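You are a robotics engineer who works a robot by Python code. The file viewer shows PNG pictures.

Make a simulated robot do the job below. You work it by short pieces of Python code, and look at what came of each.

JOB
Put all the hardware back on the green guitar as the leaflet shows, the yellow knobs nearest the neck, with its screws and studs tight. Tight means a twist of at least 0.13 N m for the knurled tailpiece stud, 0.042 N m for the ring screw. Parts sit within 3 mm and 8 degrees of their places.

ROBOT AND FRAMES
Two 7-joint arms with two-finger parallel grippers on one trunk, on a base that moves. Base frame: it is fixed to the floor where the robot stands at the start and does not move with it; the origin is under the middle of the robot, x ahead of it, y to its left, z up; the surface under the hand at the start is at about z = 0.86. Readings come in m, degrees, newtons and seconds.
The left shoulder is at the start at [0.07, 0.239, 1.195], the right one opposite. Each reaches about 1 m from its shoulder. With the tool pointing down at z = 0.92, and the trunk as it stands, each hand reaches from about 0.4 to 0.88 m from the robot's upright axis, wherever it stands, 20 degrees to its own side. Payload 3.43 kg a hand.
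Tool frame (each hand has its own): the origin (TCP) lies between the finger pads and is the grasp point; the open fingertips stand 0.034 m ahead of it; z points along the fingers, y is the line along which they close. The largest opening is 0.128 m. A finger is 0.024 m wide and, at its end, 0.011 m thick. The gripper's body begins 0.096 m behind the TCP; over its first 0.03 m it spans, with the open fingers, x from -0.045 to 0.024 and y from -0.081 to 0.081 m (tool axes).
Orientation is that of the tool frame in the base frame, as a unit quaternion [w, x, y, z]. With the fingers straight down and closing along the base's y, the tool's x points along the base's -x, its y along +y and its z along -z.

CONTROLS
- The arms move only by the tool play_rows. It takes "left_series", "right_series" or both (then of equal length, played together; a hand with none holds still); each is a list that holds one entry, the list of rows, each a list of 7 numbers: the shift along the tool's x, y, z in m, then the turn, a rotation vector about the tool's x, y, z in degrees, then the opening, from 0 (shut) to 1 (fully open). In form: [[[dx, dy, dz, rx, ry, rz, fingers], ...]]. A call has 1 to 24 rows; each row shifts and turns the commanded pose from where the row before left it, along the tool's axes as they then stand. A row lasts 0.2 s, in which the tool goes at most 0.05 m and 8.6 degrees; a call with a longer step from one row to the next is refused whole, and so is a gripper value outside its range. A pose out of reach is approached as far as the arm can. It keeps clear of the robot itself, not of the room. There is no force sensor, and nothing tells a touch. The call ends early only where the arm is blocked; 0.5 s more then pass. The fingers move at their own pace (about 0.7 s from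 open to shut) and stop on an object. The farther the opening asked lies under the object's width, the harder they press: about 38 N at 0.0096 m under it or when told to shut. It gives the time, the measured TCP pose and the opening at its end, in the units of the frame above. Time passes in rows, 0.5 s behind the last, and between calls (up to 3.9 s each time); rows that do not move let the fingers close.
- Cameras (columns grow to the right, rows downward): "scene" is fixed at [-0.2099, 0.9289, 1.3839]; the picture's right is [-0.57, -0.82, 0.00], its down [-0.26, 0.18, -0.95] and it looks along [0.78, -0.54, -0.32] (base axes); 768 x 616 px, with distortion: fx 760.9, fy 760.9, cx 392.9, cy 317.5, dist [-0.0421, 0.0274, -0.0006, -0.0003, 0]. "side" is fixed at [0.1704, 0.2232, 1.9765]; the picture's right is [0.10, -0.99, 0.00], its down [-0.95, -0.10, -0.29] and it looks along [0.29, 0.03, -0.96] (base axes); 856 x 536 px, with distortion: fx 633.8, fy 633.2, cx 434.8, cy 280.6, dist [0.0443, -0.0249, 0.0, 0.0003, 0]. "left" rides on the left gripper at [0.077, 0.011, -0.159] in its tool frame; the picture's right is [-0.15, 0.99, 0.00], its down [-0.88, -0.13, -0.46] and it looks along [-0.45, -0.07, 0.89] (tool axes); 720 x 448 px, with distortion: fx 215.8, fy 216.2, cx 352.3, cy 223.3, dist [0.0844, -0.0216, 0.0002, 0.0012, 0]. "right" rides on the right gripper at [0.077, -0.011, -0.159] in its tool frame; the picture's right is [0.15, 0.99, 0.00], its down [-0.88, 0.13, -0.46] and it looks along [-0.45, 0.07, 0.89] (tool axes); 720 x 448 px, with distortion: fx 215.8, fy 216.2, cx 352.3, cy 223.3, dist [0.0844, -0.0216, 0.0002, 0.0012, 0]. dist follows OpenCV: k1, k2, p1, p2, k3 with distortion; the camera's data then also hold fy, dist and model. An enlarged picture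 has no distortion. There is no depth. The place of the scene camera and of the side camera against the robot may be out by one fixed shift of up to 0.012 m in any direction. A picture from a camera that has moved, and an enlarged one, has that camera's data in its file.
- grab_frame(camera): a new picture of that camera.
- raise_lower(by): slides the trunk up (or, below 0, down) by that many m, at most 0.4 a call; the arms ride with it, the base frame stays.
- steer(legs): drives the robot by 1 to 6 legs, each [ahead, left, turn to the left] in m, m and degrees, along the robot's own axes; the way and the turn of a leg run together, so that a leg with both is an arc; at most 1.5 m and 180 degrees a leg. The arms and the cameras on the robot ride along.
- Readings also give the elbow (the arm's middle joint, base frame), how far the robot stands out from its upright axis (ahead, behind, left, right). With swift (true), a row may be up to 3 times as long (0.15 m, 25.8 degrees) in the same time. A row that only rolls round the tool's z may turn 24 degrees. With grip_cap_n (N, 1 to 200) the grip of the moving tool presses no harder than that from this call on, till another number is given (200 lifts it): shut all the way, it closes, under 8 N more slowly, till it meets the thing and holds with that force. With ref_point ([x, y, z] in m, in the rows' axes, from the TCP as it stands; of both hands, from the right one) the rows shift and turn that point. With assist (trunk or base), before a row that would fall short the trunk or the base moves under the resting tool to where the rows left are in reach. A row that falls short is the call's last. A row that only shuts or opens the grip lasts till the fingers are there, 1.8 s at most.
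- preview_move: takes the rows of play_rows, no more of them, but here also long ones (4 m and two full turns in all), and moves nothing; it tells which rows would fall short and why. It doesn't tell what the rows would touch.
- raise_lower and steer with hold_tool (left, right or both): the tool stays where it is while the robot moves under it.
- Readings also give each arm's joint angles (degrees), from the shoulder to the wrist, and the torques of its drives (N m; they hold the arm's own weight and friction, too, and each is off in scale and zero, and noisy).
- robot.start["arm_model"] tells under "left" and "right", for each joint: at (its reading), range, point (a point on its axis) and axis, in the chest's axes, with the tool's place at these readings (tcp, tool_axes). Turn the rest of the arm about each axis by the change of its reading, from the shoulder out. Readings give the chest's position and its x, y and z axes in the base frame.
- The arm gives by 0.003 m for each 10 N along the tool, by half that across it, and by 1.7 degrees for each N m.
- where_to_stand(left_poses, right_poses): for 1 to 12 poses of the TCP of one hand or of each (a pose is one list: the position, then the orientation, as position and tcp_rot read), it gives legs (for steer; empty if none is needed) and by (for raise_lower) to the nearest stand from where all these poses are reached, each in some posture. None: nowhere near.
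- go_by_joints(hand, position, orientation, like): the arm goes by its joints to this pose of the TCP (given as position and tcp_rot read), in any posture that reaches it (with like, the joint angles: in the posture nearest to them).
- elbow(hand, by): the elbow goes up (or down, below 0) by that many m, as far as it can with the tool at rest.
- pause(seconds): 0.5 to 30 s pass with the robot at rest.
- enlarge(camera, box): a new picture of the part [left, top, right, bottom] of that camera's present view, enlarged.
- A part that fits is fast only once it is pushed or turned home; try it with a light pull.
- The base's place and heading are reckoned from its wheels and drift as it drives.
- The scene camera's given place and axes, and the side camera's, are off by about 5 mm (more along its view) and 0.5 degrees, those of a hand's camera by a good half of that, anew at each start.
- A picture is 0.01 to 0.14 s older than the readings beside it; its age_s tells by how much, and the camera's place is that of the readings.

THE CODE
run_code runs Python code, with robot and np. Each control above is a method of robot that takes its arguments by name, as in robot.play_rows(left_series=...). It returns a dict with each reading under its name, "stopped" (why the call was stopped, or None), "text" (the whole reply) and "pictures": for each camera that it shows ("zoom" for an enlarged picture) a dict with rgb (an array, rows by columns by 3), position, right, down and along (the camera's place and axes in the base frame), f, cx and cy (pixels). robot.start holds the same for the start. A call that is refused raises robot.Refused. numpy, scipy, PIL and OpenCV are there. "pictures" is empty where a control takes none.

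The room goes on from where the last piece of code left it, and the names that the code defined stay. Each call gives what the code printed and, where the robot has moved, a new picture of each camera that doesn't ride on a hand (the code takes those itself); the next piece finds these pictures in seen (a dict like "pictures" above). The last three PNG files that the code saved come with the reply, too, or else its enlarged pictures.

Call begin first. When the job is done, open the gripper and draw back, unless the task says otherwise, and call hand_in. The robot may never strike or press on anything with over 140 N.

Request:
begin()

```text
The code runs in /workdir/runs/start0.
t: 0.0
left_position: [0.4804, 0.4784, 1.1642]
left_tcp_rot: [-0.001, 0.0, 1.0, 0.0]
left_gripper_width: 0.1279
left_joint angles: [-14.3, 122.3, 20.7, 106.9, 120.8, -84.4, 25.4]
left_joint torques: [10.24, 15.6, 7.96, -4.14, 0.2, 0.09, -0.19]
left_elbow: [0.1597, 0.5966, 1.4181]
right_position: [0.6952, -0.021, 1.1777]
right_tcp_rot: [0.0, 0.001, 1.0, -0.001]
right_gripper_width: 0.1278
right_joint angles: [105.5, 8.5, -81.3, 61.6, -81.4, 106.6, -124.4]
right_joint torques: [24.78, 1.36, 6.29, -1.95, 0.23, 0.12, -0.15]
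right_elbow: [0.4815, -0.2709, 1.3161]
trunk travel left (down, up): [-0.675, 0.265]
robot x, y, heading: [0.0019, 0.0017, 0.2]
stands out: [0.75, 0.299, 0.684, 0.348]
chest position: [0.0039, 0.002, 1.1943]
chest axes: [[1.0, 0.0, -0.0039], [0.0, 1.0, -0.0017], [0.0039, 0.0017, 1.0]]
at 0 s; pictures: scene, side
```

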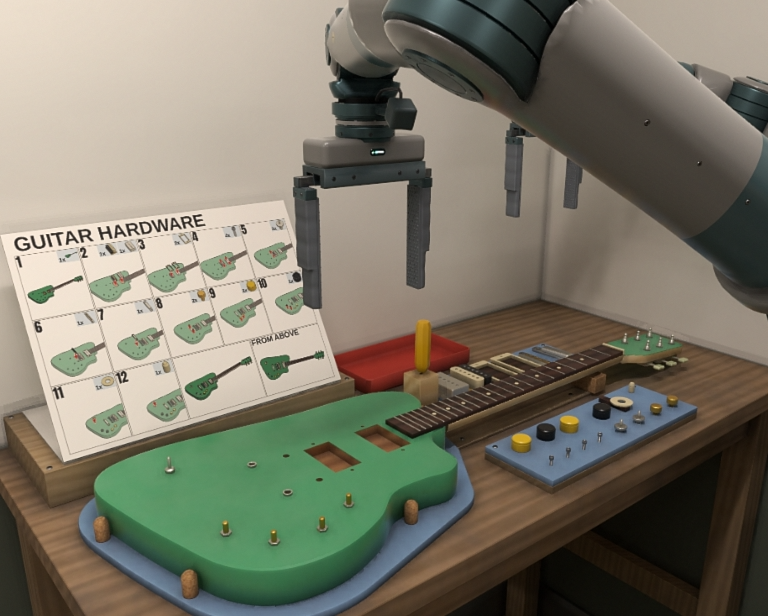

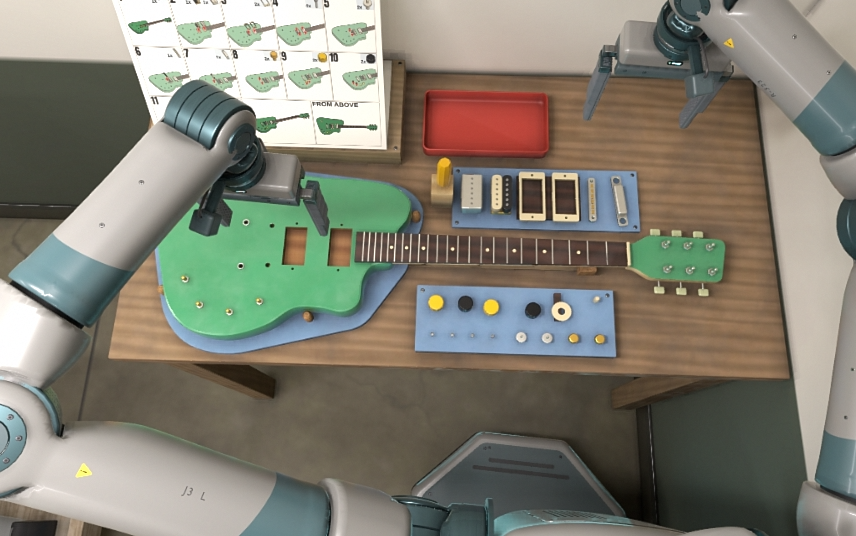

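```python
from PIL import Image
import cv2, json
def save(p,name):
    Image.fromarray(p['rgb'] if isinstance(p,dict) else p).save(name)
print(robot.start.keys())
print(robot.start['arm_model'])
r=robot.enlarge(camera='scene',box=[0,190,360,470]); save(r['pictures']['zoom'],'a.png')
print({k:v for k,v in r['pictures']['zoom'].items() if k!='rgb'}, r['pictures']['zoom']['rgb'].shape)
r=robot.enlarge(camera='side',box=[110,0,400,160]); save(r['pictures']['zoom'],'b.png')
r=robot.grab_frame(camera='left'); save(r['pictures']['left'],'c.png')
print(r['text'])
```

```text
dict_keys(['stopped', 'text', 't', 'left_position', 'left_tcp_rot', 'left_gripper_width', 'left_joint angles', 'left_joint torques', 'left_elbow', 'right_position', 'right_tcp_rot', 'right_gripper_width', 'right_joint angles', 'right_joint torques', 'right_elbow', 'trunk travel left (down, up)', 'robot x, y, heading', 'stands out', 'chest position', 'chest axes', 'pictures', 'arm_model'])
{'left': {'at': [-14.31, 122.26, 20.69, 106.86, 120.8, -84.45, 25.37], 'range': [[-66.0, 170.0], [-23.0, 147.0], [-147.0, 147.0], [2.0, 144.0], [-164.0, 164.0], [-115.0, 115.0], [-172.0, 172.0]], 'point': [[0.0653, 0.1612, 0.0009], [0.0653, 0.2374, 0.001], [0.082, 0.3459, 0.0678], [0.153, 0.5931, 0.2255], [0.2633, 0.5718, 0.2324], [0.4693, 0.4744, 0.2114], [0.4697, 0.4746, 0.1564]], 'axis': [[0.0, -1.0, -0.0017], [0.9699, 0.0004, -0.2434], [-0.1299, -0.8447, -0.5192], [0.1501, 0.5008, -0.8524], [-0.9003, 0.4256, 0.0916], [-0.4279, -0.9038, -0.0057], [-0.0072, -0.0029, 1.0]], 'slides': [False, False, False, False, False, False, False], 'tcp': [0.471, 0.4751, -0.0245], 'tool_axes': [[-1.0, -0.0007, -0.0072], [-0.0007, 1.0, 0.0029], [0.0072, 0.0029, -1.0]]}, 'right': {'at': [105.46, 8.49, -81.31, 61.64, -81.45, 106.56, -124.42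], 'range': [[-66.0, 170.0], [-23.0, 147.0], [-147.0, 147.0], [2.0, 144.0], [-164.0, 164.0], [-115.0, 115.0], [-172.0, 172.0]], 'point': [[0.0653, -0.1654, 0.0003], [0.0653, -0.2415, 0.0002], [0.1877, -0.2606, 0.0345], [0.4765, -0.2731, 0.1207], [0.5605, -0.2074, 0.1568], [0.6841, -0.0267, 0.2234], [0.6845, -0.0265, 0.1684]], 'axis': [[0.0, -1.0, -0.0017], [0.2703, 0.0017, -0.9628], [0.9522, -0.1481, 0.2671], [-0.2886, -0.151, 0.9455], [0.54, 0.7897, 0.291], [-0.8247, 0.5655, -0.0042], [0.007, 0.0028, -1.0]], 'slides': [False, False, False, False, False, False, False], 'tcp': [0.6858, -0.026, -0.0126], 'tool_axes': [[-1.0, 0.0003, -0.007], [0.0003, 1.0, 0.0028], [0.007, 0.0028, -1.0]]}}
{'position': array([-0.2099,  0.9289,  1.3839]), 'right': array([-0.5708, -0.8211,  0.    ]), 'down': array([-0.2601,  0.1808, -0.9485]), 'along': array([ 0.7788, -0.5414, -0.3168]), 'f': 1605.4, 'cx': 837.3, 'cy': 280.0, 'age_s': 0.045} (614, 768, 3)
taken
at 0 s; pictures: a.png, b.png, c.png
```

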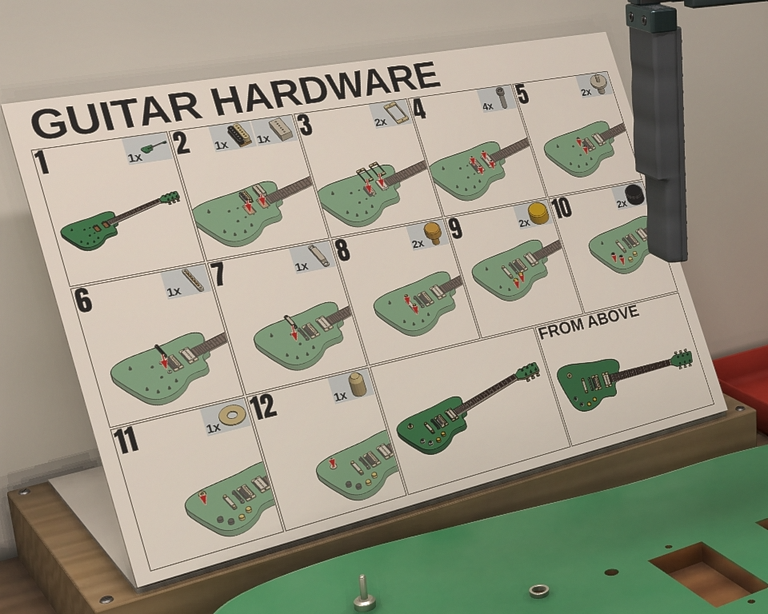

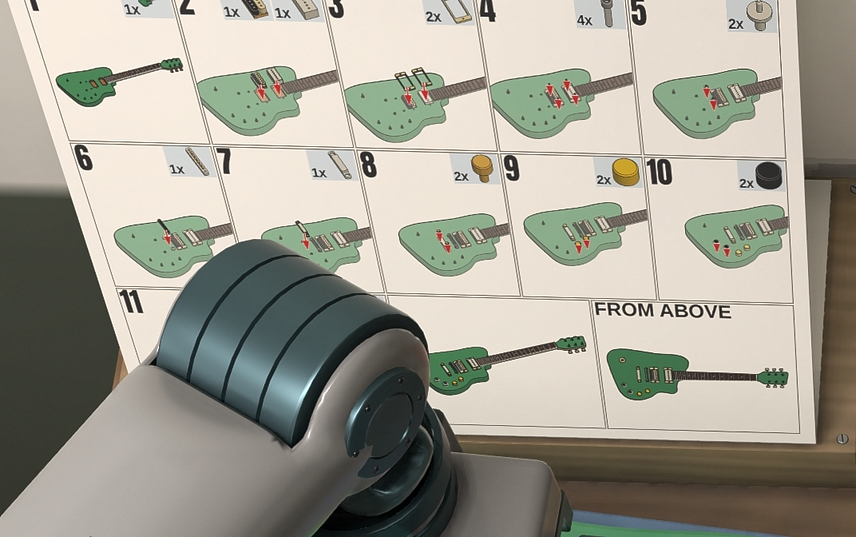

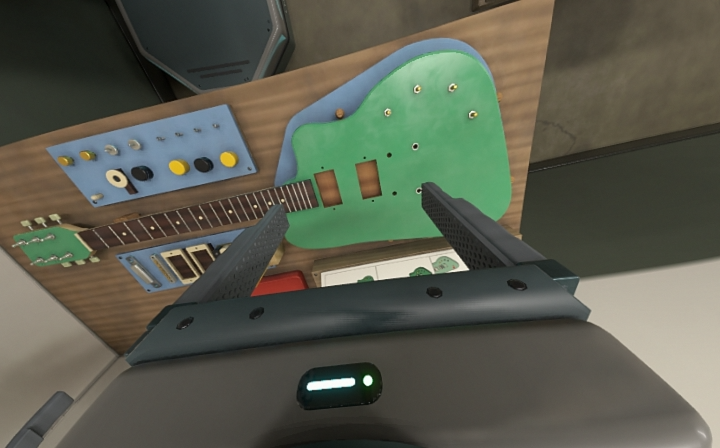

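```python
def zoom(cam,box,name=None):
    r=robot.enlarge(camera=cam,box=[int(b) for b in box]); p=r['pictures']['zoom']
    if name: save(p,name)
    return p
zoom('scene',[70,225,200,325],'a.png')
zoom('scene',[170,210,300,310],'b.png')
zoom('scene',[30,300,170,400],'c.png')
```

```text
at 0 s; pictures: a.png, b.png, c.png
```

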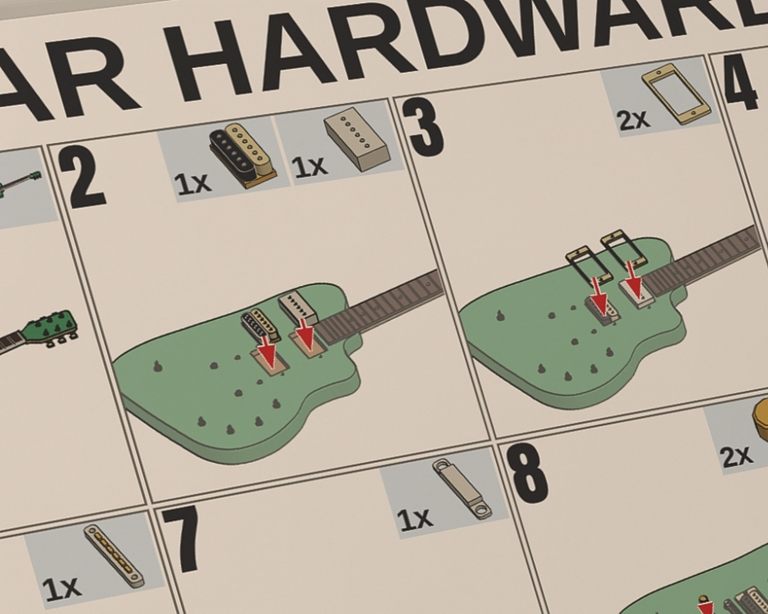

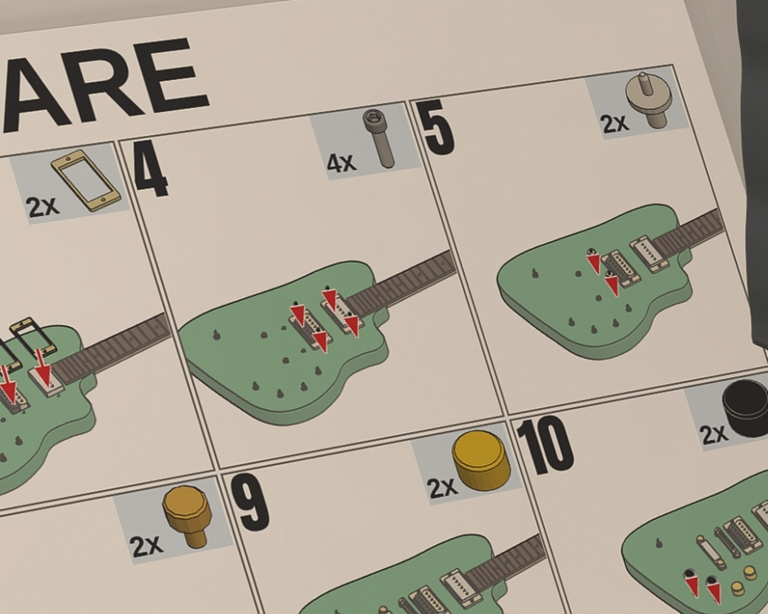

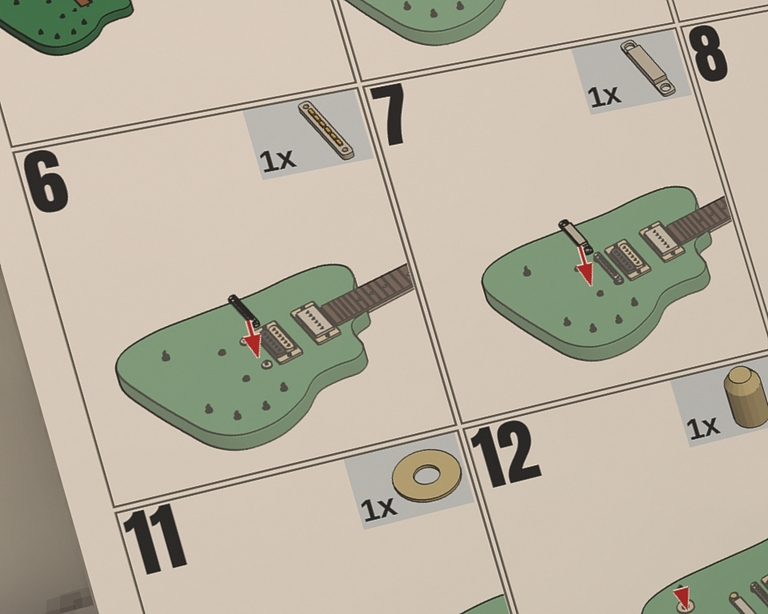

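```python
zoom('side',[300,95,390,150],'a.png')
zoom('side',[165,0,305,70],'b.png')
zoom('scene',[170,325,340,420],'c.png')
```

```text
at 0 s; pictures: a.png, b.png, c.png
```

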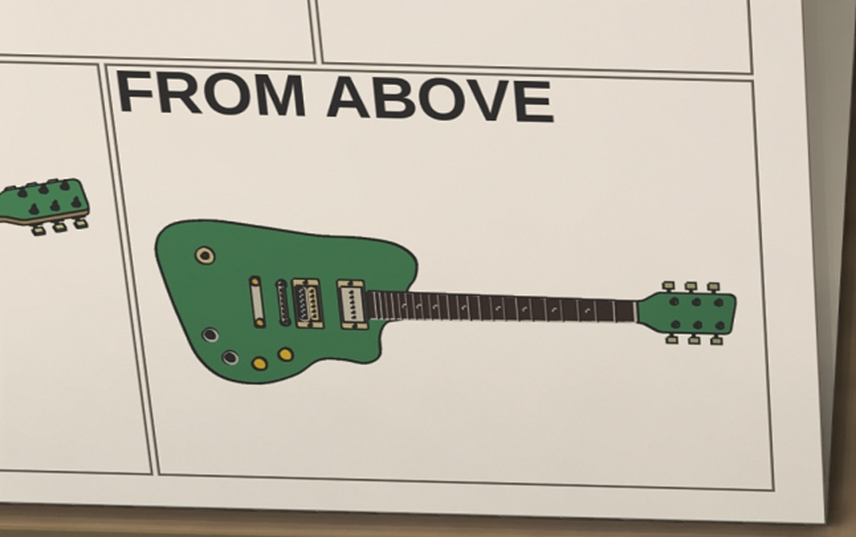

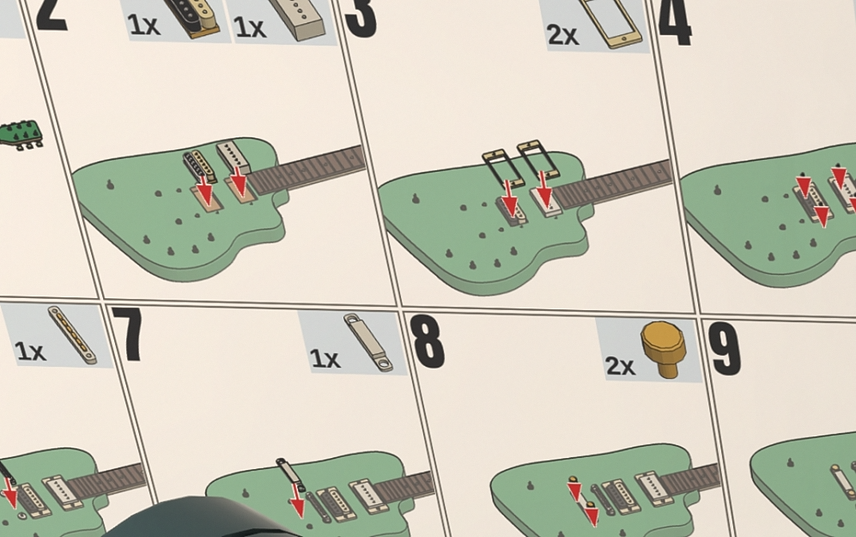

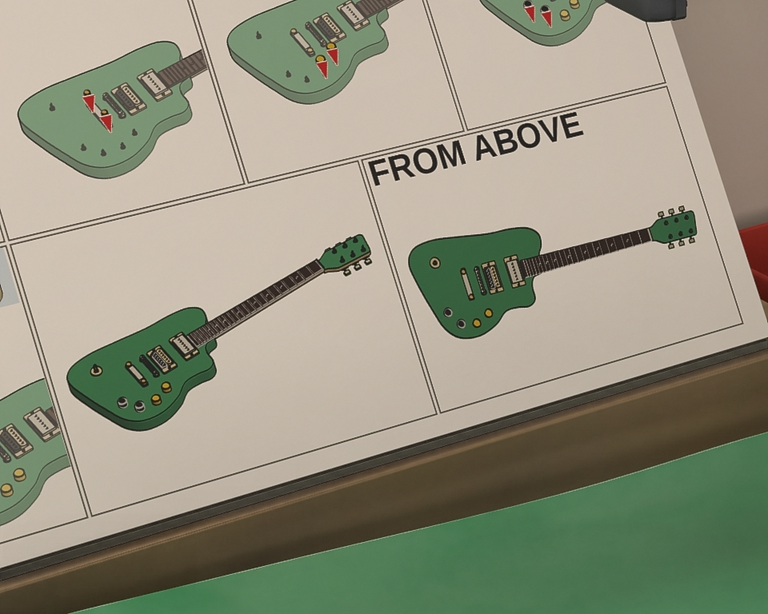

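```python
zoom('side',[420,145,650,245],'a.png')
zoom('side',[410,275,630,365],'b.png')
zoom('side',[150,170,430,350],'c.png')
```

```text
at 0 s; pictures: a.png, b.png, c.png
```

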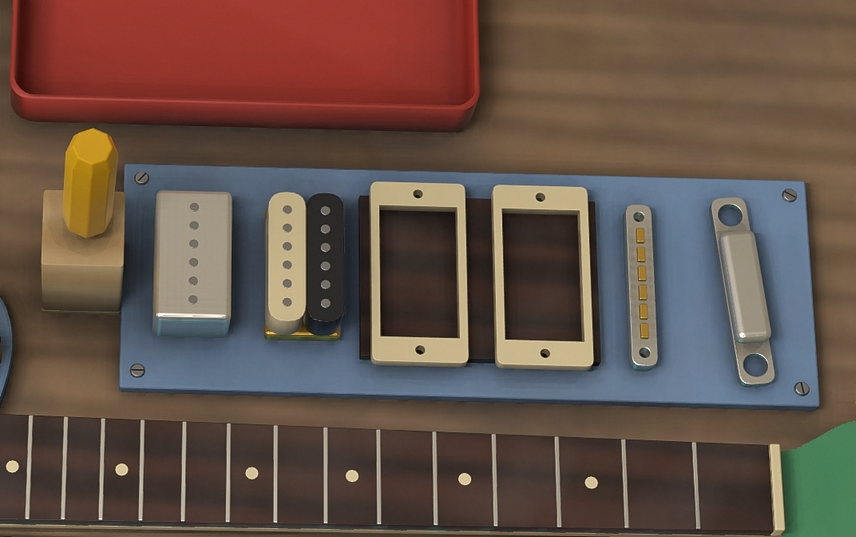

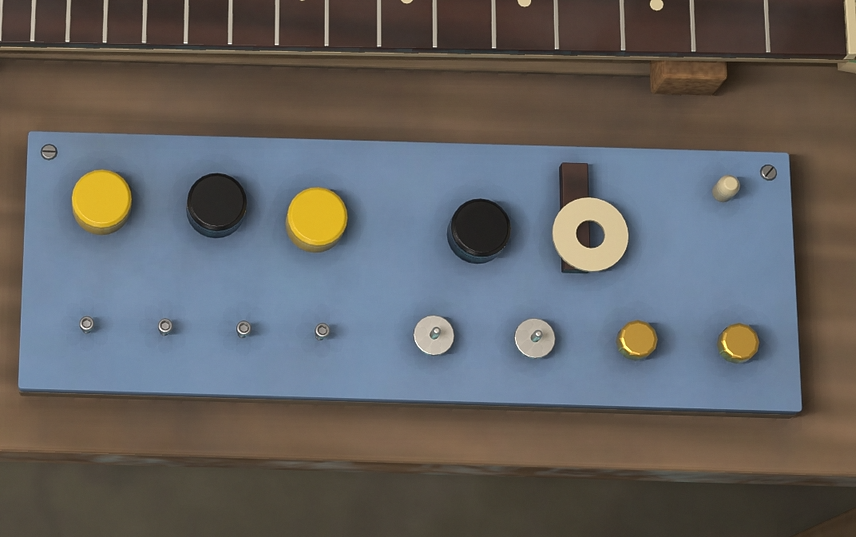

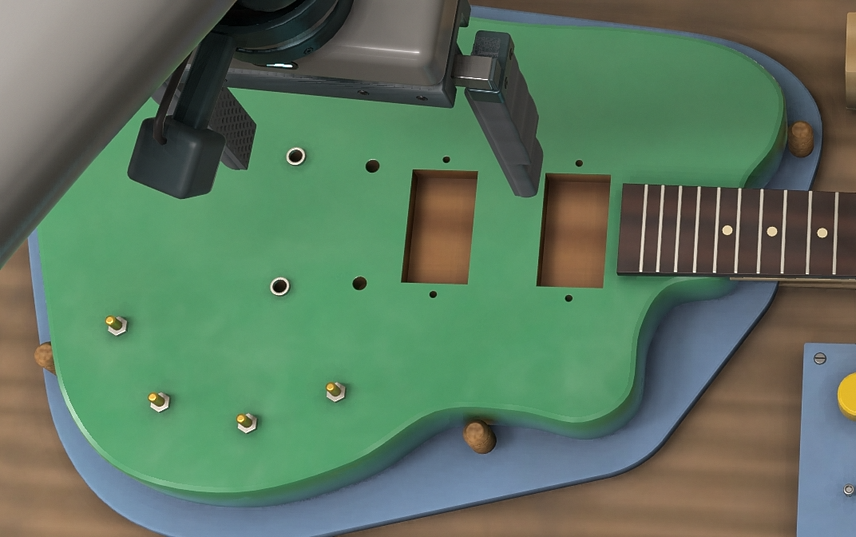

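```python
import time
from scipy.spatial.transform import Rotation as Rot
from scipy.optimize import least_squares
np.set_printoptions(precision=4,suppress=True,linewidth=160)
def q2R(q): return Rot.from_quat([q[1],q[2],q[3],q[0]]).as_matrix()
def R2q(R):
    q=Rot.from_matrix(R).as_quat(); return [q[3],q[0],q[1],q[2]]
def camR(p): return np.stack([p['right'],p['down'],p['along']],1)
def ray(p,uv):
    uv=np.array(uv,float)
    if 'dist' in p and p['dist'] is not None:
        K=np.array([[p['f'],0,p['cx']],[0,p.get('fy',p['f']),p['cy']],[0,0,1]])
        x=cv2.undistortPoints(uv.reshape(1,1,2),K,np.array(p['dist'],float)).ravel()
    else: x=(uv-[p['cx'],p['cy']])/p['f']
    d=camR(p)@np.array([x[0],x[1],1.]); return np.array(p['position'],float),d/np.linalg.norm(d)
def tri(rays):
    A=np.zeros((3,3));b=np.zeros(3)
    for o,d in rays:
        M=np.eye(3)-np.outer(d,d);A+=M;b+=M@o
    X=np.linalg.solve(A,b)
    return X,[np.linalg.norm(np.cross(X-o,d)) for o,d in rays]
def onz(p,uv,z):
    o,d=ray(p,uv); return o+d*(z-o[2])/d[2]
S=robot.start['pictures']
for k in S: print(k,{a:b for a,b in S[k].items() if a!='rgb'})
for n,a,b in [('bush_near',(287,492),(241,266)),('bush_far',(251,464),(246,222)),('hole_near',(319,480),(268,265)),('knob1',(349,494),(259,299)),('yel1',(521,438),(435,301)),('stud2',(672,398),(600,339)),('drv',(423,322),(445,161))]:
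    print(n,tri([ray(S['scene'],a),ray(S['side'],b)]))
r=robot.grab_frame(camera='right'); save(r['pictures']['right'],'c.png'); print(r.keys()); print({a:b for a,b in r['pictures']['right'].items() if a!='rgb'})
zoom('scene',[390,305,570,425],'a.png')
zoom('scene',[480,370,700,490],'b.png')
```

```text
scene {'position': array([-0.2099,  0.9289,  1.3839]), 'right': array([-0.5708, -0.8211,  0.    ]), 'down': array([-0.2601,  0.1808, -0.9485]), 'along': array([ 0.7788, -0.5414, -0.3168]), 'f': 760.9, 'cx': 392.9, 'cy': 317.5, 'fy': 760.9, 'dist': array([-0.0421,  0.0274, -0.0006, -0.0003,  0.    ]), 'model': 'radial', 'age_s': 0.045}
right {'position': array([ 0.6183, -0.033 ,  1.3348]), 'right': array([-0.1467,  0.9892, -0.0014]), 'down': array([0.8806, 0.1312, 0.4552]), 'along': array([ 0.4505,  0.0655, -0.8904]), 'f': 215.8, 'cx': 352.3, 'cy': 223.3, 'fy': 216.2, 'dist': array([ 0.0844, -0.0216,  0.0002,  0.0012,  0.    ]), 'model': 'radial', 'age_s': 0.022}
left {'position': array([0.4019, 0.492 , 1.3235]), 'right': array([ 0.146 ,  0.9893, -0.0008]), 'down': array([ 0.8814, -0.1298,  0.4541]), 'along': array([ 0.4492, -0.0669, -0.891 ]), 'f': 215.8, 'cx': 352.3, 'cy': 223.3, 'fy': 216.2, 'dist': array([ 0.0844, -0.0216,  0.0002,  0.0012,  0.    ]), 'model': 'radial', 'age_s': 0.039}
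side {'position': array([0.1704, 0.2232, 1.9765]), 'right': array([ 0.105 , -0.9945,  0.    ]), 'down': array([-0.9525, -0.1006, -0.2874]), 'along': array([ 0.2858,  0.0302, -0.9578]), 'f': 633.8, 'cx': 434.8, 'cy': 280.6, 'fy': 633.2, 'dist': array([ 0.0443, -0.0249,  0.    ,  0.0003,  0.    ]), 'model': 'radial', 'age_s': 0.046}
bush_near (array([0.477 , 0.5962, 0.9225]), [np.float64(0.0014868174100135434), np.float64(0.0014868174100135284)])
bush_far (array([0.5588, 0.6029, 0.9227]), [np.float64(0.0012972949723337112), np.float64(0.0012972949723337715)])
hole_near (array([0.4845, 0.5507, 0.9193]), [np.float64(0.00119195361902931), np.float64(0.0011919536190293193)])
knob1 (array([0.4184, 0.5501, 0.9338]), [np.float64(0.0008541425946010873), np.float64(0.0008541425946011548)])
yel1 (array([0.455 , 0.2531, 0.8989]), [np.float64(0.0003230781932516777), np.float64(0.00032307819325185205)])
stud2 (array([ 0.4199, -0.0365,  0.8955]), [np.float64(0.0020724529163685195), np.float64(0.0020724529163684627)])
drv (array([0.672 , 0.2591, 1.0069]), [np.float64(0.0003927435174803364), np.float64(0.00039274351748035)])
dict_keys(['stopped', 'text', 'taken', 'pictures'])
{'position': array([ 0.6183, -0.033 ,  1.3348]), 'right': array([-0.1467,  0.9892, -0.0014]), 'down': array([0.8806, 0.1312, 0.4552]), 'along': array([ 0.4505,  0.0655, -0.8904]), 'f': 215.8, 'cx': 352.3, 'cy': 223.3, 'fy': 216.2, 'dist': array([ 0.0844, -0.0216,  0.0002,  0.0012,  0.    ]), 'model': 'radial', 'age_s': 0.022}
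at 0 s; pictures: c.png, a.png, b.png
```

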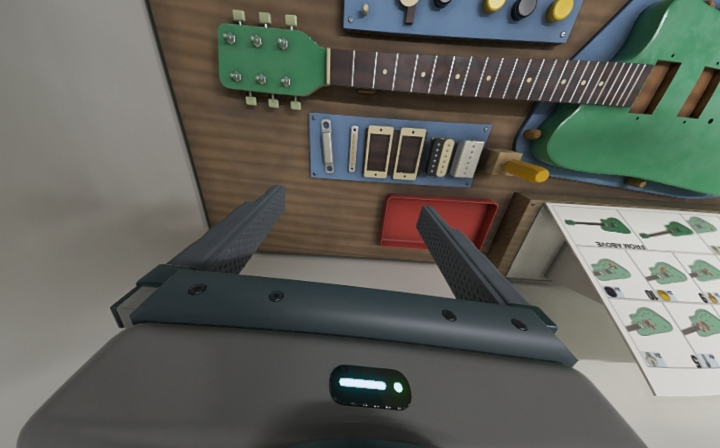

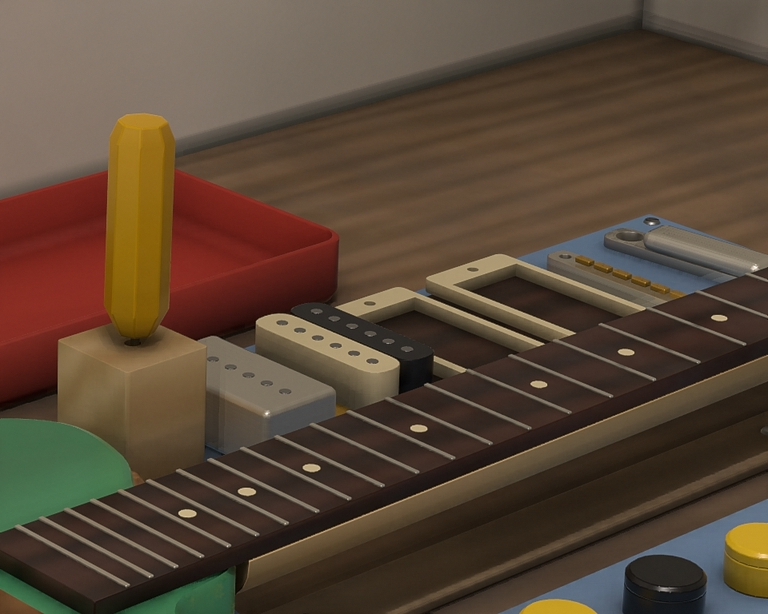

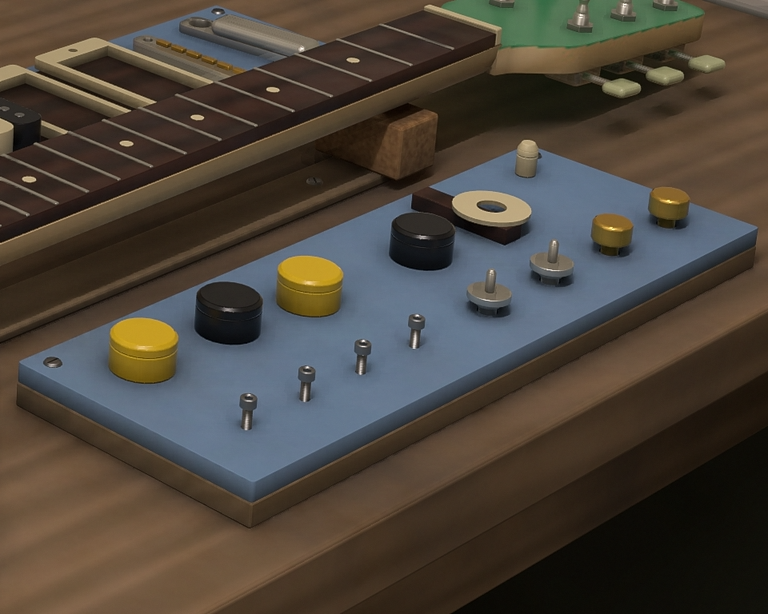

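```python
ST={'r':robot.start}
CMD={h:[np.array(robot.start[h+'_position'],float),q2R(robot.start[h+'_tcp_rot']),1.0] for h in('left','right')}
def meas(h='left'):
    r=ST['r']; return np.array(r[h+'_position'],float),q2R(r[h+'_tcp_rot'])
def Rdown(yaw=0):
    return Rot.from_euler('z',yaw,degrees=True).as_matrix()@np.diag([-1.,1,-1])
def yawof(R): 
    return np.degrees(np.arctan2(-R[1,0],-R[0,0]))
def play(h,rows,**kw):
    r=robot.play_rows(**{h+'_series':[[[float(x) for x in w] for w in rows]]},**kw); ST['r']=r
    if r['stopped']: print('STOPPED',r['stopped'])
    return r
r=play('left',[[0,0,0,0,0,0,1]]); print(r['text']); print(r['left_position'],r['left_tcp_rot'],r['pictures'].keys())
for i in range(3):
    r=play('left',[[0,0,0,0,0,0,1]]); print(r['t'],r['left_position'],r['left_tcp_rot'],r['left_joint angles'],r['left_joint torques'])
for d in (0.001,0.001,0.001,-0.003,0.02,-0.02,0.02,-0.02):
    r=play('left',[[d,0,0,0,0,0,1]]); print(d,r['t'],r['left_position'],r['left_tcp_rot'],r['left_joint angles'],r['left_joint torques'])
```

```text
t: 1.2
left_position: [0.4776, 0.478, 1.1665]
left_tcp_rot: [-0.002, 0.0, 1.0, -0.001]
left_gripper_width: 0.1279
left_joint angles: [-14.1, 122.3, 20.7, 107.1, 121.0, -84.6, 25.5]
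left_joint torques: [10.41, 14.94, 7.3, -4.15, 0.05, 0.03, -0.2]
left_elbow: [0.155, 0.5965, 1.419]
right_position: [0.6948, -0.021, 1.1778]
right_tcp_rot: [0.0, 0.001, 1.0, -0.002]
right_gripper_width: 0.1278
right_joint angles: [105.5, 8.5, -81.3, 61.6, -81.4, 106.6, -124.4]
right_joint torques: [24.67, 1.61, 5.86, -1.47, 0.03, 0.16, -0.25]
right_elbow: [0.4815, -0.2709, 1.3161]
left joints allow a turn about the tool's z of: [200.0, -160.0]
trunk travel left (down, up): [-0.675, 0.265]
robot x, y, heading: [0.0019, 0.0017, 0.2]
stands out: [0.749, 0.299, 0.684, 0.348]
chest position: [0.0038, 0.0019, 1.1943]
chest axes: [[1.0, 0.0, -0.0038], [0.0, 1.0, -0.0017], [0.0038, 0.0017, 1.0]]
[0.4776, 0.478, 1.1665] [-0.002, 0.0, 1.0, -0.001] dict_keys([])
1.5 [0.4776, 0.4781, 1.1663] [-0.002, 0.0, 1.0, -0.001] [-14.1, 122.3, 20.7, 107.1, 121.0, -84.6, 25.5] [11.13, 14.9, 7.83, -4.61, 0.19, 0.0, -0.18]
1.8 [0.4775, 0.4781, 1.1663] [-0.002, 0.0, 1.0, -0.001] [-14.1, 122.3, 20.7, 107.1, 121.0, -84.6, 25.5] [10.42, 15.17, 8.35, -4.38, 0.15, 0.05, -0.2]
2.1 [0.4776, 0.4781, 1.1663] [-0.002, 0.0, 1.0, -0.001] [-14.1, 122.3, 20.7, 107.1, 121.0, -84.6, 25.5] [9.9, 15.39, 8.29, -4.5, 0.22, 0.06, -0.21]
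0.001 2.8 [0.4775, 0.4763, 1.1663] [-0.002, 0.0, 1.0, -0.001] [-13.9, 122.2, 20.7, 107.1, 121.0, -84.7, 25.5] [10.93, 15.18, 7.65, -4.36, 0.05, 0.05, -0.1]
0.001 3.1 [0.4773, 0.4764, 1.1659] [-0.002, 0.0, 1.0, -0.001] [-13.9, 122.2, 20.6, 107.2, 120.9, -84.7, 25.6] [11.01, 15.23, 8.22, -4.34, 0.19, 0.08, -0.26]
0.001 3.8 [0.4743, 0.4778, 1.1651] [-0.002, 0.0, 1.0, -0.001] [-13.5, 122.0, 20.5, 107.6, 120.9, -84.8, 25.8] [10.47, 15.25, 8.17, -4.38, 0.16, -0.03, -0.19]
-0.003 4.3 [0.4783, 0.4778, 1.1663] [-0.002, 0.0, 1.0, -0.001] [-14.0, 122.3, 20.7, 107.1, 121.0, -84.7, 25.5] [10.31, 15.78, 8.13, -4.86, 0.25, 0.15, -0.26]
0.02 5.1 [0.4592, 0.4772, 1.1644] [-0.001, -0.001, 1.0, -0.001] [-10.3, 120.3, 19.1, 110.2, 120.2, -85.8, 27.1] [9.16, 16.48, 8.42, -4.4, 0.35, -0.09, -0.17]
-0.02 5.9 [0.48, 0.4775, 1.1659] [-0.001, 0.0, 1.0, 0.0] [-14.2, 122.5, 20.7, 106.8, 121.2, -84.6, 25.3] [10.65, 14.91, 7.91, -4.43, 0.15, 0.13, -0.15]
0.02 6.7 [0.4586, 0.4785, 1.1661] [0.001, -0.001, 1.0, -0.001] [-10.4, 120.5, 19.1, 110.0, 120.4, -85.8, 26.9] [9.06, 16.24, 8.2, -4.27, 0.31, -0.06, -0.22]
-0.02 7.5 [0.4794, 0.4789, 1.1663] [-0.002, 0.0, 1.0, -0.001] [-14.0, 122.4, 20.5, 106.9, 121.1, -84.6, 25.3] [10.52, 14.86, 7.8, -4.2, 0.07, 0.13, -0.2]
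at 8 s; pictures: scene, side
```

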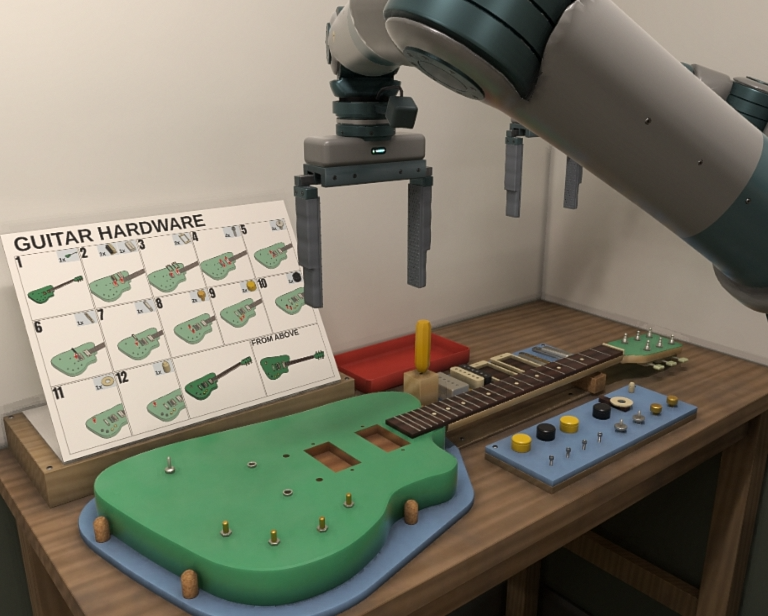

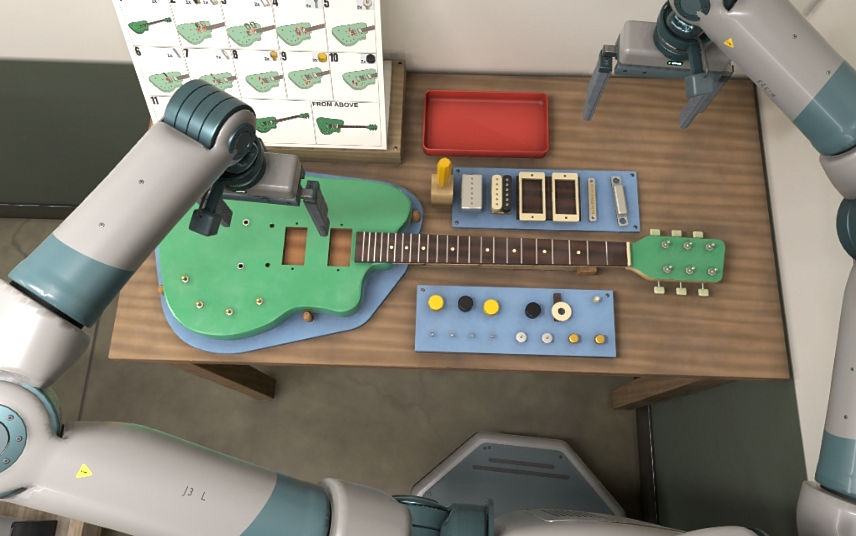

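```python
CMD['left'][0]=np.array([0.478,0.478,1.166]); CMD['left'][1]=Rdown(0)
CMD['right'][1]=Rdown(0)
def mkrows(h,p,R,g,v=0.03,w=7.0,n=None):
    p0,R0,g0=CMD[h]
    rv=Rot.from_matrix(R0.T@R).as_rotvec()
    ang=np.degrees(np.linalg.norm(rv)); d=np.linalg.norm(p-p0)
    if n is None: n=max(1,int(np.ceil(max(d/v,ang/w)-1e-9)))
    rows=[];Rc=R0.copy();dR=Rot.from_rotvec(rv/n).as_matrix()
    for i in range(n):
        rows.append(list(Rc.T@(p-p0)/n)+list(np.degrees(rv/n))+[g]); Rc=Rc@dR
    return rows
def applyrows(h,rows):
    p,R,g=CMD[h]; p=p.copy()
    for w in rows:
        p=p+R@np.array(w[:3]); R=R@Rot.from_rotvec(np.radians(w[3:6])).as_matrix(); g=w[6]
    CMD[h]=[p,R,g]
def run(h,rows,**kw):
    for i in range(0,len(rows),24):
        c=rows[i:i+24]; r=play(h,c,**kw); applyrows(h,c)
        if r['stopped']:
            print(r['text']); raise RuntimeError('stopped')
    return r
def move(h,p=None,R=None,g=None,v=0.03,w=7.0,n=None,**kw):
    p=CMD[h][0] if p is None else np.array(p,float)
    R=CMD[h][1] if R is None else (Rdown(R) if np.isscalar(R) else R)
    g=CMD[h][2] if g is None else g
    return run(h,mkrows(h,p,R,g,v,w,n),**kw)
def show(h='left'):
    p,R=meas(h); e=np.degrees(Rot.from_matrix(R@CMD[h][1].T).as_rotvec())
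    print(h,'t',ST['r']['t'],'pos',p,'err mm',(p-CMD[h][0])*1e3,'rot err',e.round(2),'w',ST['r'][h+'_gripper_width'],'J',ST['r'][h+'_joint angles'])
def wait(s=0.5):
    ST['r']=robot.pause(seconds=s); return ST['r']
def grab(cam,name=None):
    p=robot.grab_frame(camera=cam)['pictures'][cam]
    if name: save(p,name)
    return p
move('left',[0.50,0.52,1.02]); show()
t0=time.time(); p=grab('left','a.png'); print(time.time()-t0)
t0=time.time(); z=zoom('left',[232,100,472,250],'b.png'); print(time.time()-t0,{a:b for a,b in z.items() if a!='rgb'},z['rgb'].shape)
t0=time.time(); z=zoom('left',[292,150,412,225],'c.png'); print(time.time()-t0,{a:b for a,b in z.items() if a!='rgb'},z['rgb'].shape)
```

```text
left t 9.3 pos [0.5006 0.5194 1.0208] err mm [ 0.6 -0.6  0.8] rot err [-0.11  0.11  0.  ] w 0.1279 J [-27.0, 116.7, 15.9, 106.9, 109.7, -70.9, 23.6]
1.1195793151855469
0.9481935501098633 {'position': array([0.4236, 0.5316, 1.1788]), 'right': array([ 0.1464,  0.9892, -0.002 ]), 'down': array([ 0.8813, -0.1294,  0.4544]), 'along': array([ 0.4493, -0.0683, -0.8908]), 'f': 661.6, 'cx': 361.5, 'cy': 368.4, 'age_s': 0.019} (450, 720, 3)
0.9832057952880859 {'position': array([0.4236, 0.5316, 1.1788]), 'right': array([ 0.1464,  0.9892, -0.002 ]), 'down': array([ 0.8813, -0.1294,  0.4544]), 'along': array([ 0.4493, -0.0683, -0.8908]), 'f': 1302.8, 'cx': 362.0, 'cy': 438.5, 'age_s': 0.019} (450, 720, 3)
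at 9 s; pictures: scene, side, a.png, b.png, c.png
```

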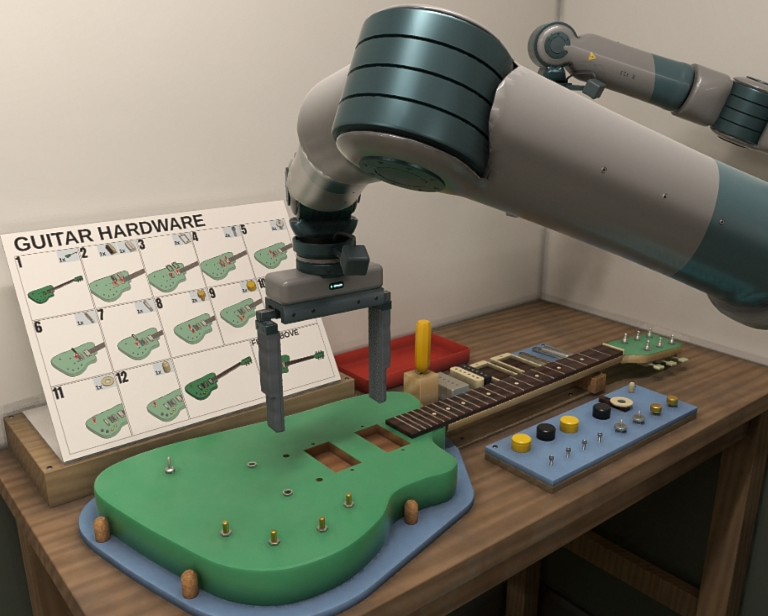

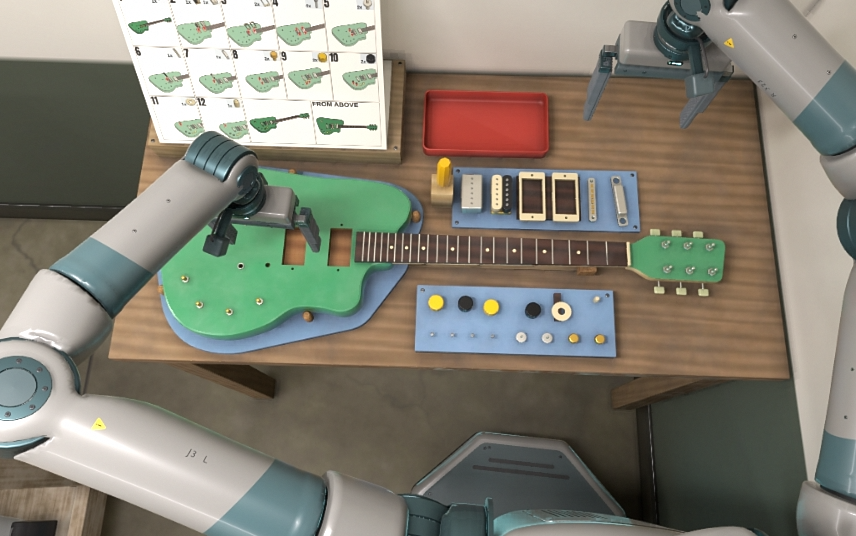

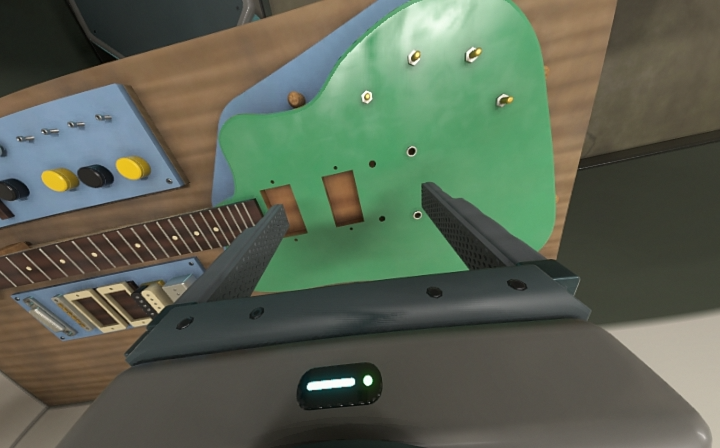

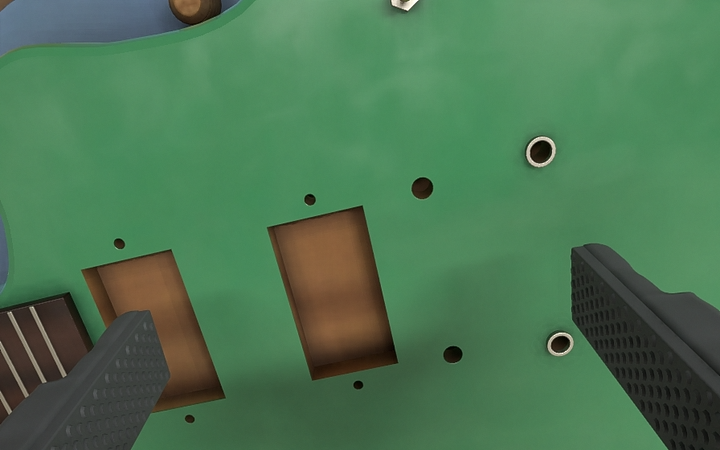

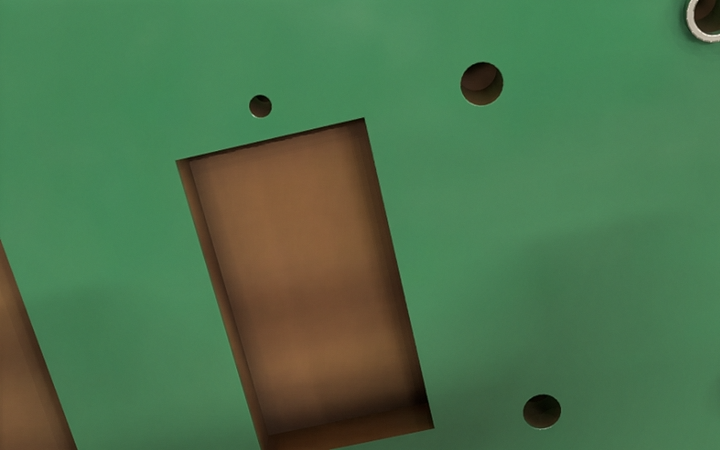

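```python
import pickle
CAL=[]
def snap(h='left',box=[232,100,472,250]):
    z=zoom(h,box); z=dict(z); z['tcp']=meas(h); z['cmd']=(CMD[h][0].copy(),CMD[h][1].copy()); z['J']=list(ST['r'][h+'_joint angles']); return z
def Rt(yaw,rx=0,ry=0): return Rot.from_euler('xy',[rx,ry],degrees=True).as_matrix()@Rdown(yaw)
def rollto(h,yaw_from,yaw_to):
    d=-(yaw_to-yaw_from); n=max(1,int(np.ceil(abs(d)/20)))
    return run(h,[[0,0,0,0,0,d/n,CMD[h][2]]]*n)
t0=time.time()
y=0
move('left',[0.52,0.51,1.01])
for yw in [0,45,90,135,20,-45,-90,-135,-180,-70,0]:
    rollto('left',y,yw); y=yw; wait(0.5); show(); CAL.append(snap())
print(time.time()-t0)
def sheet(ims,name,cols=3,s=0.5):
    ims=[cv2.resize(i['rgb'] if isinstance(i,dict) else i,None,fx=s,fy=s,interpolation=cv2.INTER_AREA if s<1 else cv2.INTER_CUBIC) for i in ims]
    H=max(i.shape[0] for i in ims);W=max(i.shape[1] for i in ims)
    out=np.zeros((H*((len(ims)+cols-1)//cols),W*cols,3),np.uint8)
    for k,i in enumerate(ims): out[k//cols*H:k//cols*H+i.shape[0],k%cols*W:k%cols*W+i.shape[1]]=i
    save(out,name)
sheet(CAL,'a.png')
```

```text
left t 11.0 pos [0.5213 0.511  1.0094] err mm [ 1.3  1.  -0.6] rot err [-0.11  0.11  0.  ] w 0.1279 J [-32.4, 119.5, 18.3, 104.8, 110.9, -67.9, 23.7]
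left t 12.7 pos [0.522  0.509  1.0105] err mm [ 2.  -1.   0.5] rot err [0.   0.   0.03] w 0.1279 J [-30.2, 123.5, 12.2, 104.9, 114.6, -63.1, 66.5]
left t 14.4 pos [0.521  0.5091 1.0101] err mm [ 1.  -0.9  0.1] rot err [0.   0.   0.16] w 0.1279 J [-28.8, 128.9, 5.6, 104.9, 120.2, -57.3, 108.2]
left t 16.1 pos [0.5195 0.5095 1.0095] err mm [-0.5 -0.5 -0.5] rot err [ 0.04  0.11 -0.18] w 0.1279 J [-28.3, 135.6, -1.6, 105.1, 128.2, -50.3, 147.3]
left t 18.6 pos [0.5204 0.51   1.0102] err mm [0.4 0.  0.2] rot err [-0.04  0.23 -0.08] w 0.1279 J [-31.9, 120.4, 17.0, 104.7, 111.8, -67.0, 43.1]
left t 20.5 pos [0.5216 0.5102 1.0111] err mm [1.6 0.2 1.1] rot err [-0.02  0.26 -0.18] w 0.1279 J [-35.3, 116.4, 24.4, 104.6, 108.0, -72.0, -19.9]
left t 22.2 pos [0.5222 0.5095 1.0094] err mm [ 2.2 -0.5 -0.6] rot err [0.08 0.24 0.  ] w 0.1279 J [-37.3, 114.7, 28.3, 104.8, 106.2, -74.4, -63.8]
left t 23.9 pos [0.5209 0.5103 1.0092] err mm [ 0.9  0.3 -0.8] rot err [-0.15  0.06  0.18] w 0.1279 J [-39.0, 113.3, 31.4, 104.8, 105.1, -76.1, -108.4]
left t 25.6 pos [0.521  0.5108 1.0091] err mm [ 1.   0.8 -0.9] rot err [-0.11  0.46  0.11] w 0.1279 J [-41.9, 111.8, 35.6, 104.6, 103.8, -78.1, -152.8]
left t 27.9 pos [0.5212 0.5104 1.0093] err mm [ 1.2  0.4 -0.7] rot err [ 0.    0.   -0.05] w 0.1279 J [-35.7, 115.8, 25.7, 104.9, 107.3, -72.9, -44.5]
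left t 29.8 pos [0.5211 0.5108 1.0093] err mm [ 1.1  0.8 -0.7] rot err [-0.23  0.11 -0.11] w 0.1279 J [-32.5, 119.3, 18.8, 104.7, 110.8, -68.3, 23.6]
24.349341869354248
at 30 s; pictures: scene, side, a.png
```

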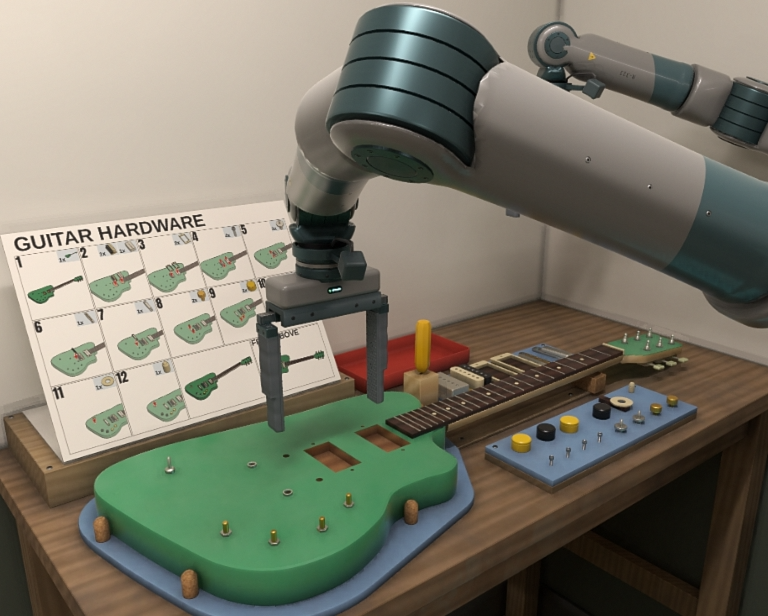

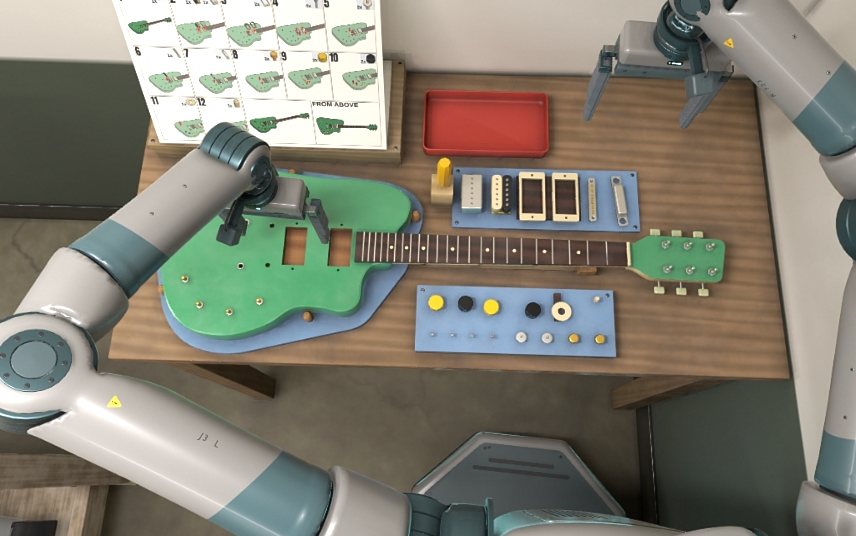

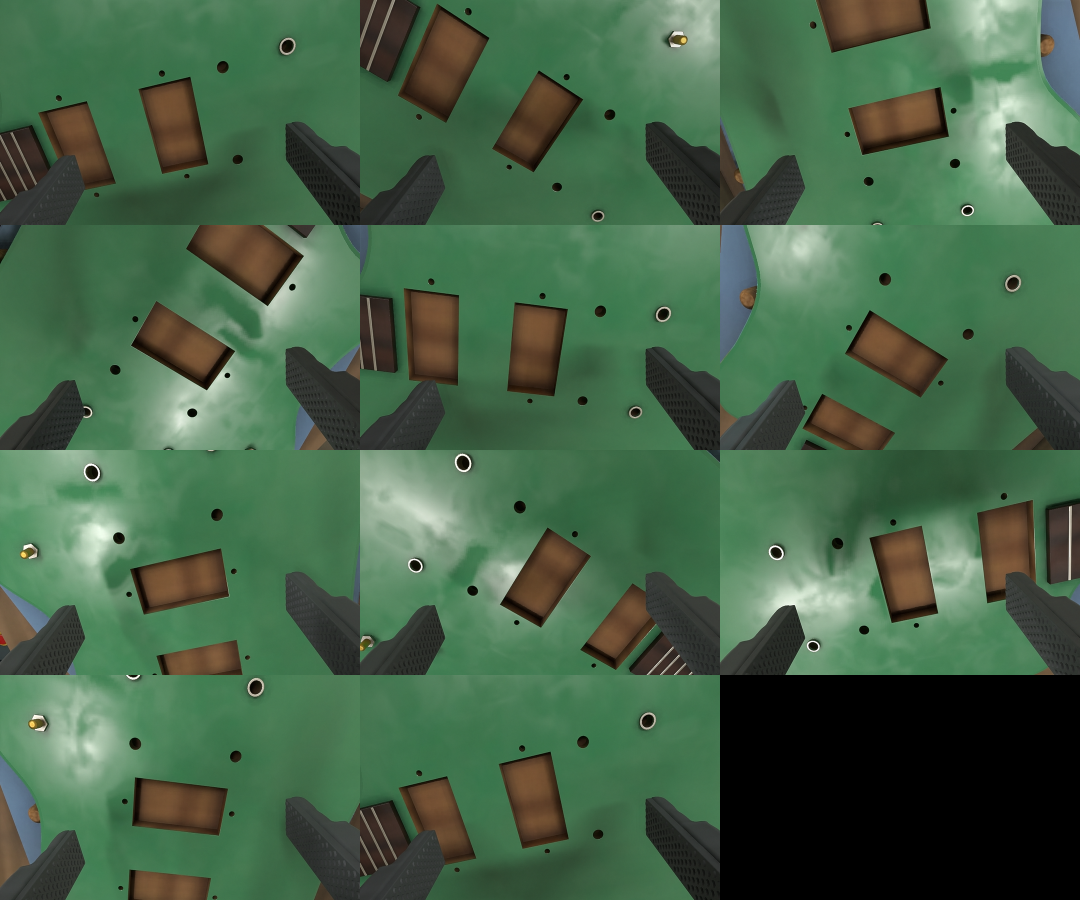

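```python
for p,R in [([0.52,0.51,1.02],Rt(0,20,0)),([0.52,0.51,1.02],Rt(0,-20,0)),([0.52,0.51,1.02],Rt(0,0,-20)),([0.52,0.51,1.02],Rt(0,0,20)),
            ([0.52,0.51,1.08],Rt(0)),([0.57,0.55,1.02],Rt(0)),([0.57,0.45,1.02],Rt(0)),([0.49,0.45,1.02],Rt(0)),([0.49,0.56,1.02],Rt(0)),([0.52,0.51,0.99],Rt(0))]:
    move('left',p,R); wait(0.5); show(); CAL.append(snap())
sheet(CAL[11:],'a.png')
pickle.dump(CAL,open('cal.pkl','wb'))
```

```text
left t 31.5 pos [0.5212 0.5093 1.0193] err mm [ 1.2 -0.7 -0.7] rot err [-0.19 -0.23 -0.04] w 0.1279 J [-33.2, 131.2, 15.0, 112.5, 97.9, -68.3, 40.7]
left t 33.8 pos [0.5223 0.5102 1.0191] err mm [ 2.3  0.2 -0.9] rot err [ 0.08 -0.13 -0.09] w 0.1279 J [-34.3, 111.1, 23.8, 95.1, 126.6, -72.6, 8.0]
left t 35.9 pos [0.522  0.5099 1.0191] err mm [ 2.  -0.1 -0.9] rot err [-0.21  0.08 -0.15] w 0.1279 J [-18.0, 103.6, 15.5, 118.0, 88.8, -64.2, 34.3]
left t 38.2 pos [0.5209 0.5107 1.0189] err mm [ 0.9  0.7 -1.1] rot err [-0.  -0.3 -0. ] w 0.1279 J [-44.7, 128.8, 23.5, 89.7, 124.8, -83.9, 14.4]
left t 40.1 pos [0.5218 0.5103 1.0792] err mm [ 1.8  0.3 -0.8] rot err [-0.23 -0.    0.  ] w 0.1279 J [-26.9, 120.1, 21.6, 102.3, 114.8, -76.6, 22.1]
left t 41.7 pos [0.571  0.5515 1.0208] err mm [1.  1.5 0.8] rot err [-0.23  0.11  0.  ] w 0.1279 J [-40.1, 122.0, 23.8, 90.4, 115.3, -70.6, 13.5]
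left t 43.6 pos [0.5707 0.4487 1.0184] err mm [ 0.7 -1.3 -1.6] rot err [-0.23  0.11  0.  ] w 0.1279 J [-41.2, 128.7, 26.0, 100.9, 116.1, -65.2, 27.3]
left t 45.3 pos [0.491  0.4501 1.0205] err mm [1.  0.1 0.5] rot err [-0.23  0.11  0.  ] w 0.1279 J [-29.4, 121.1, 19.0, 115.4, 109.8, -66.7, 34.5]
left t 47.2 pos [0.4919 0.5587 1.0188] err mm [ 1.9 -1.3 -1.2] rot err [-0.23  0.11  0.  ] w 0.1279 J [-23.3, 112.6, 13.3, 104.0, 108.0, -74.3, 18.7]
left t 48.9 pos [0.5219 0.5078 0.9907] err mm [ 1.9 -2.2  0.7] rot err [-0.23  0.11  0.  ] w 0.1279 J [-34.8, 119.4, 18.5, 105.1, 109.7, -65.7, 24.4]
at 49 s; pictures: scene, side, a.png
```

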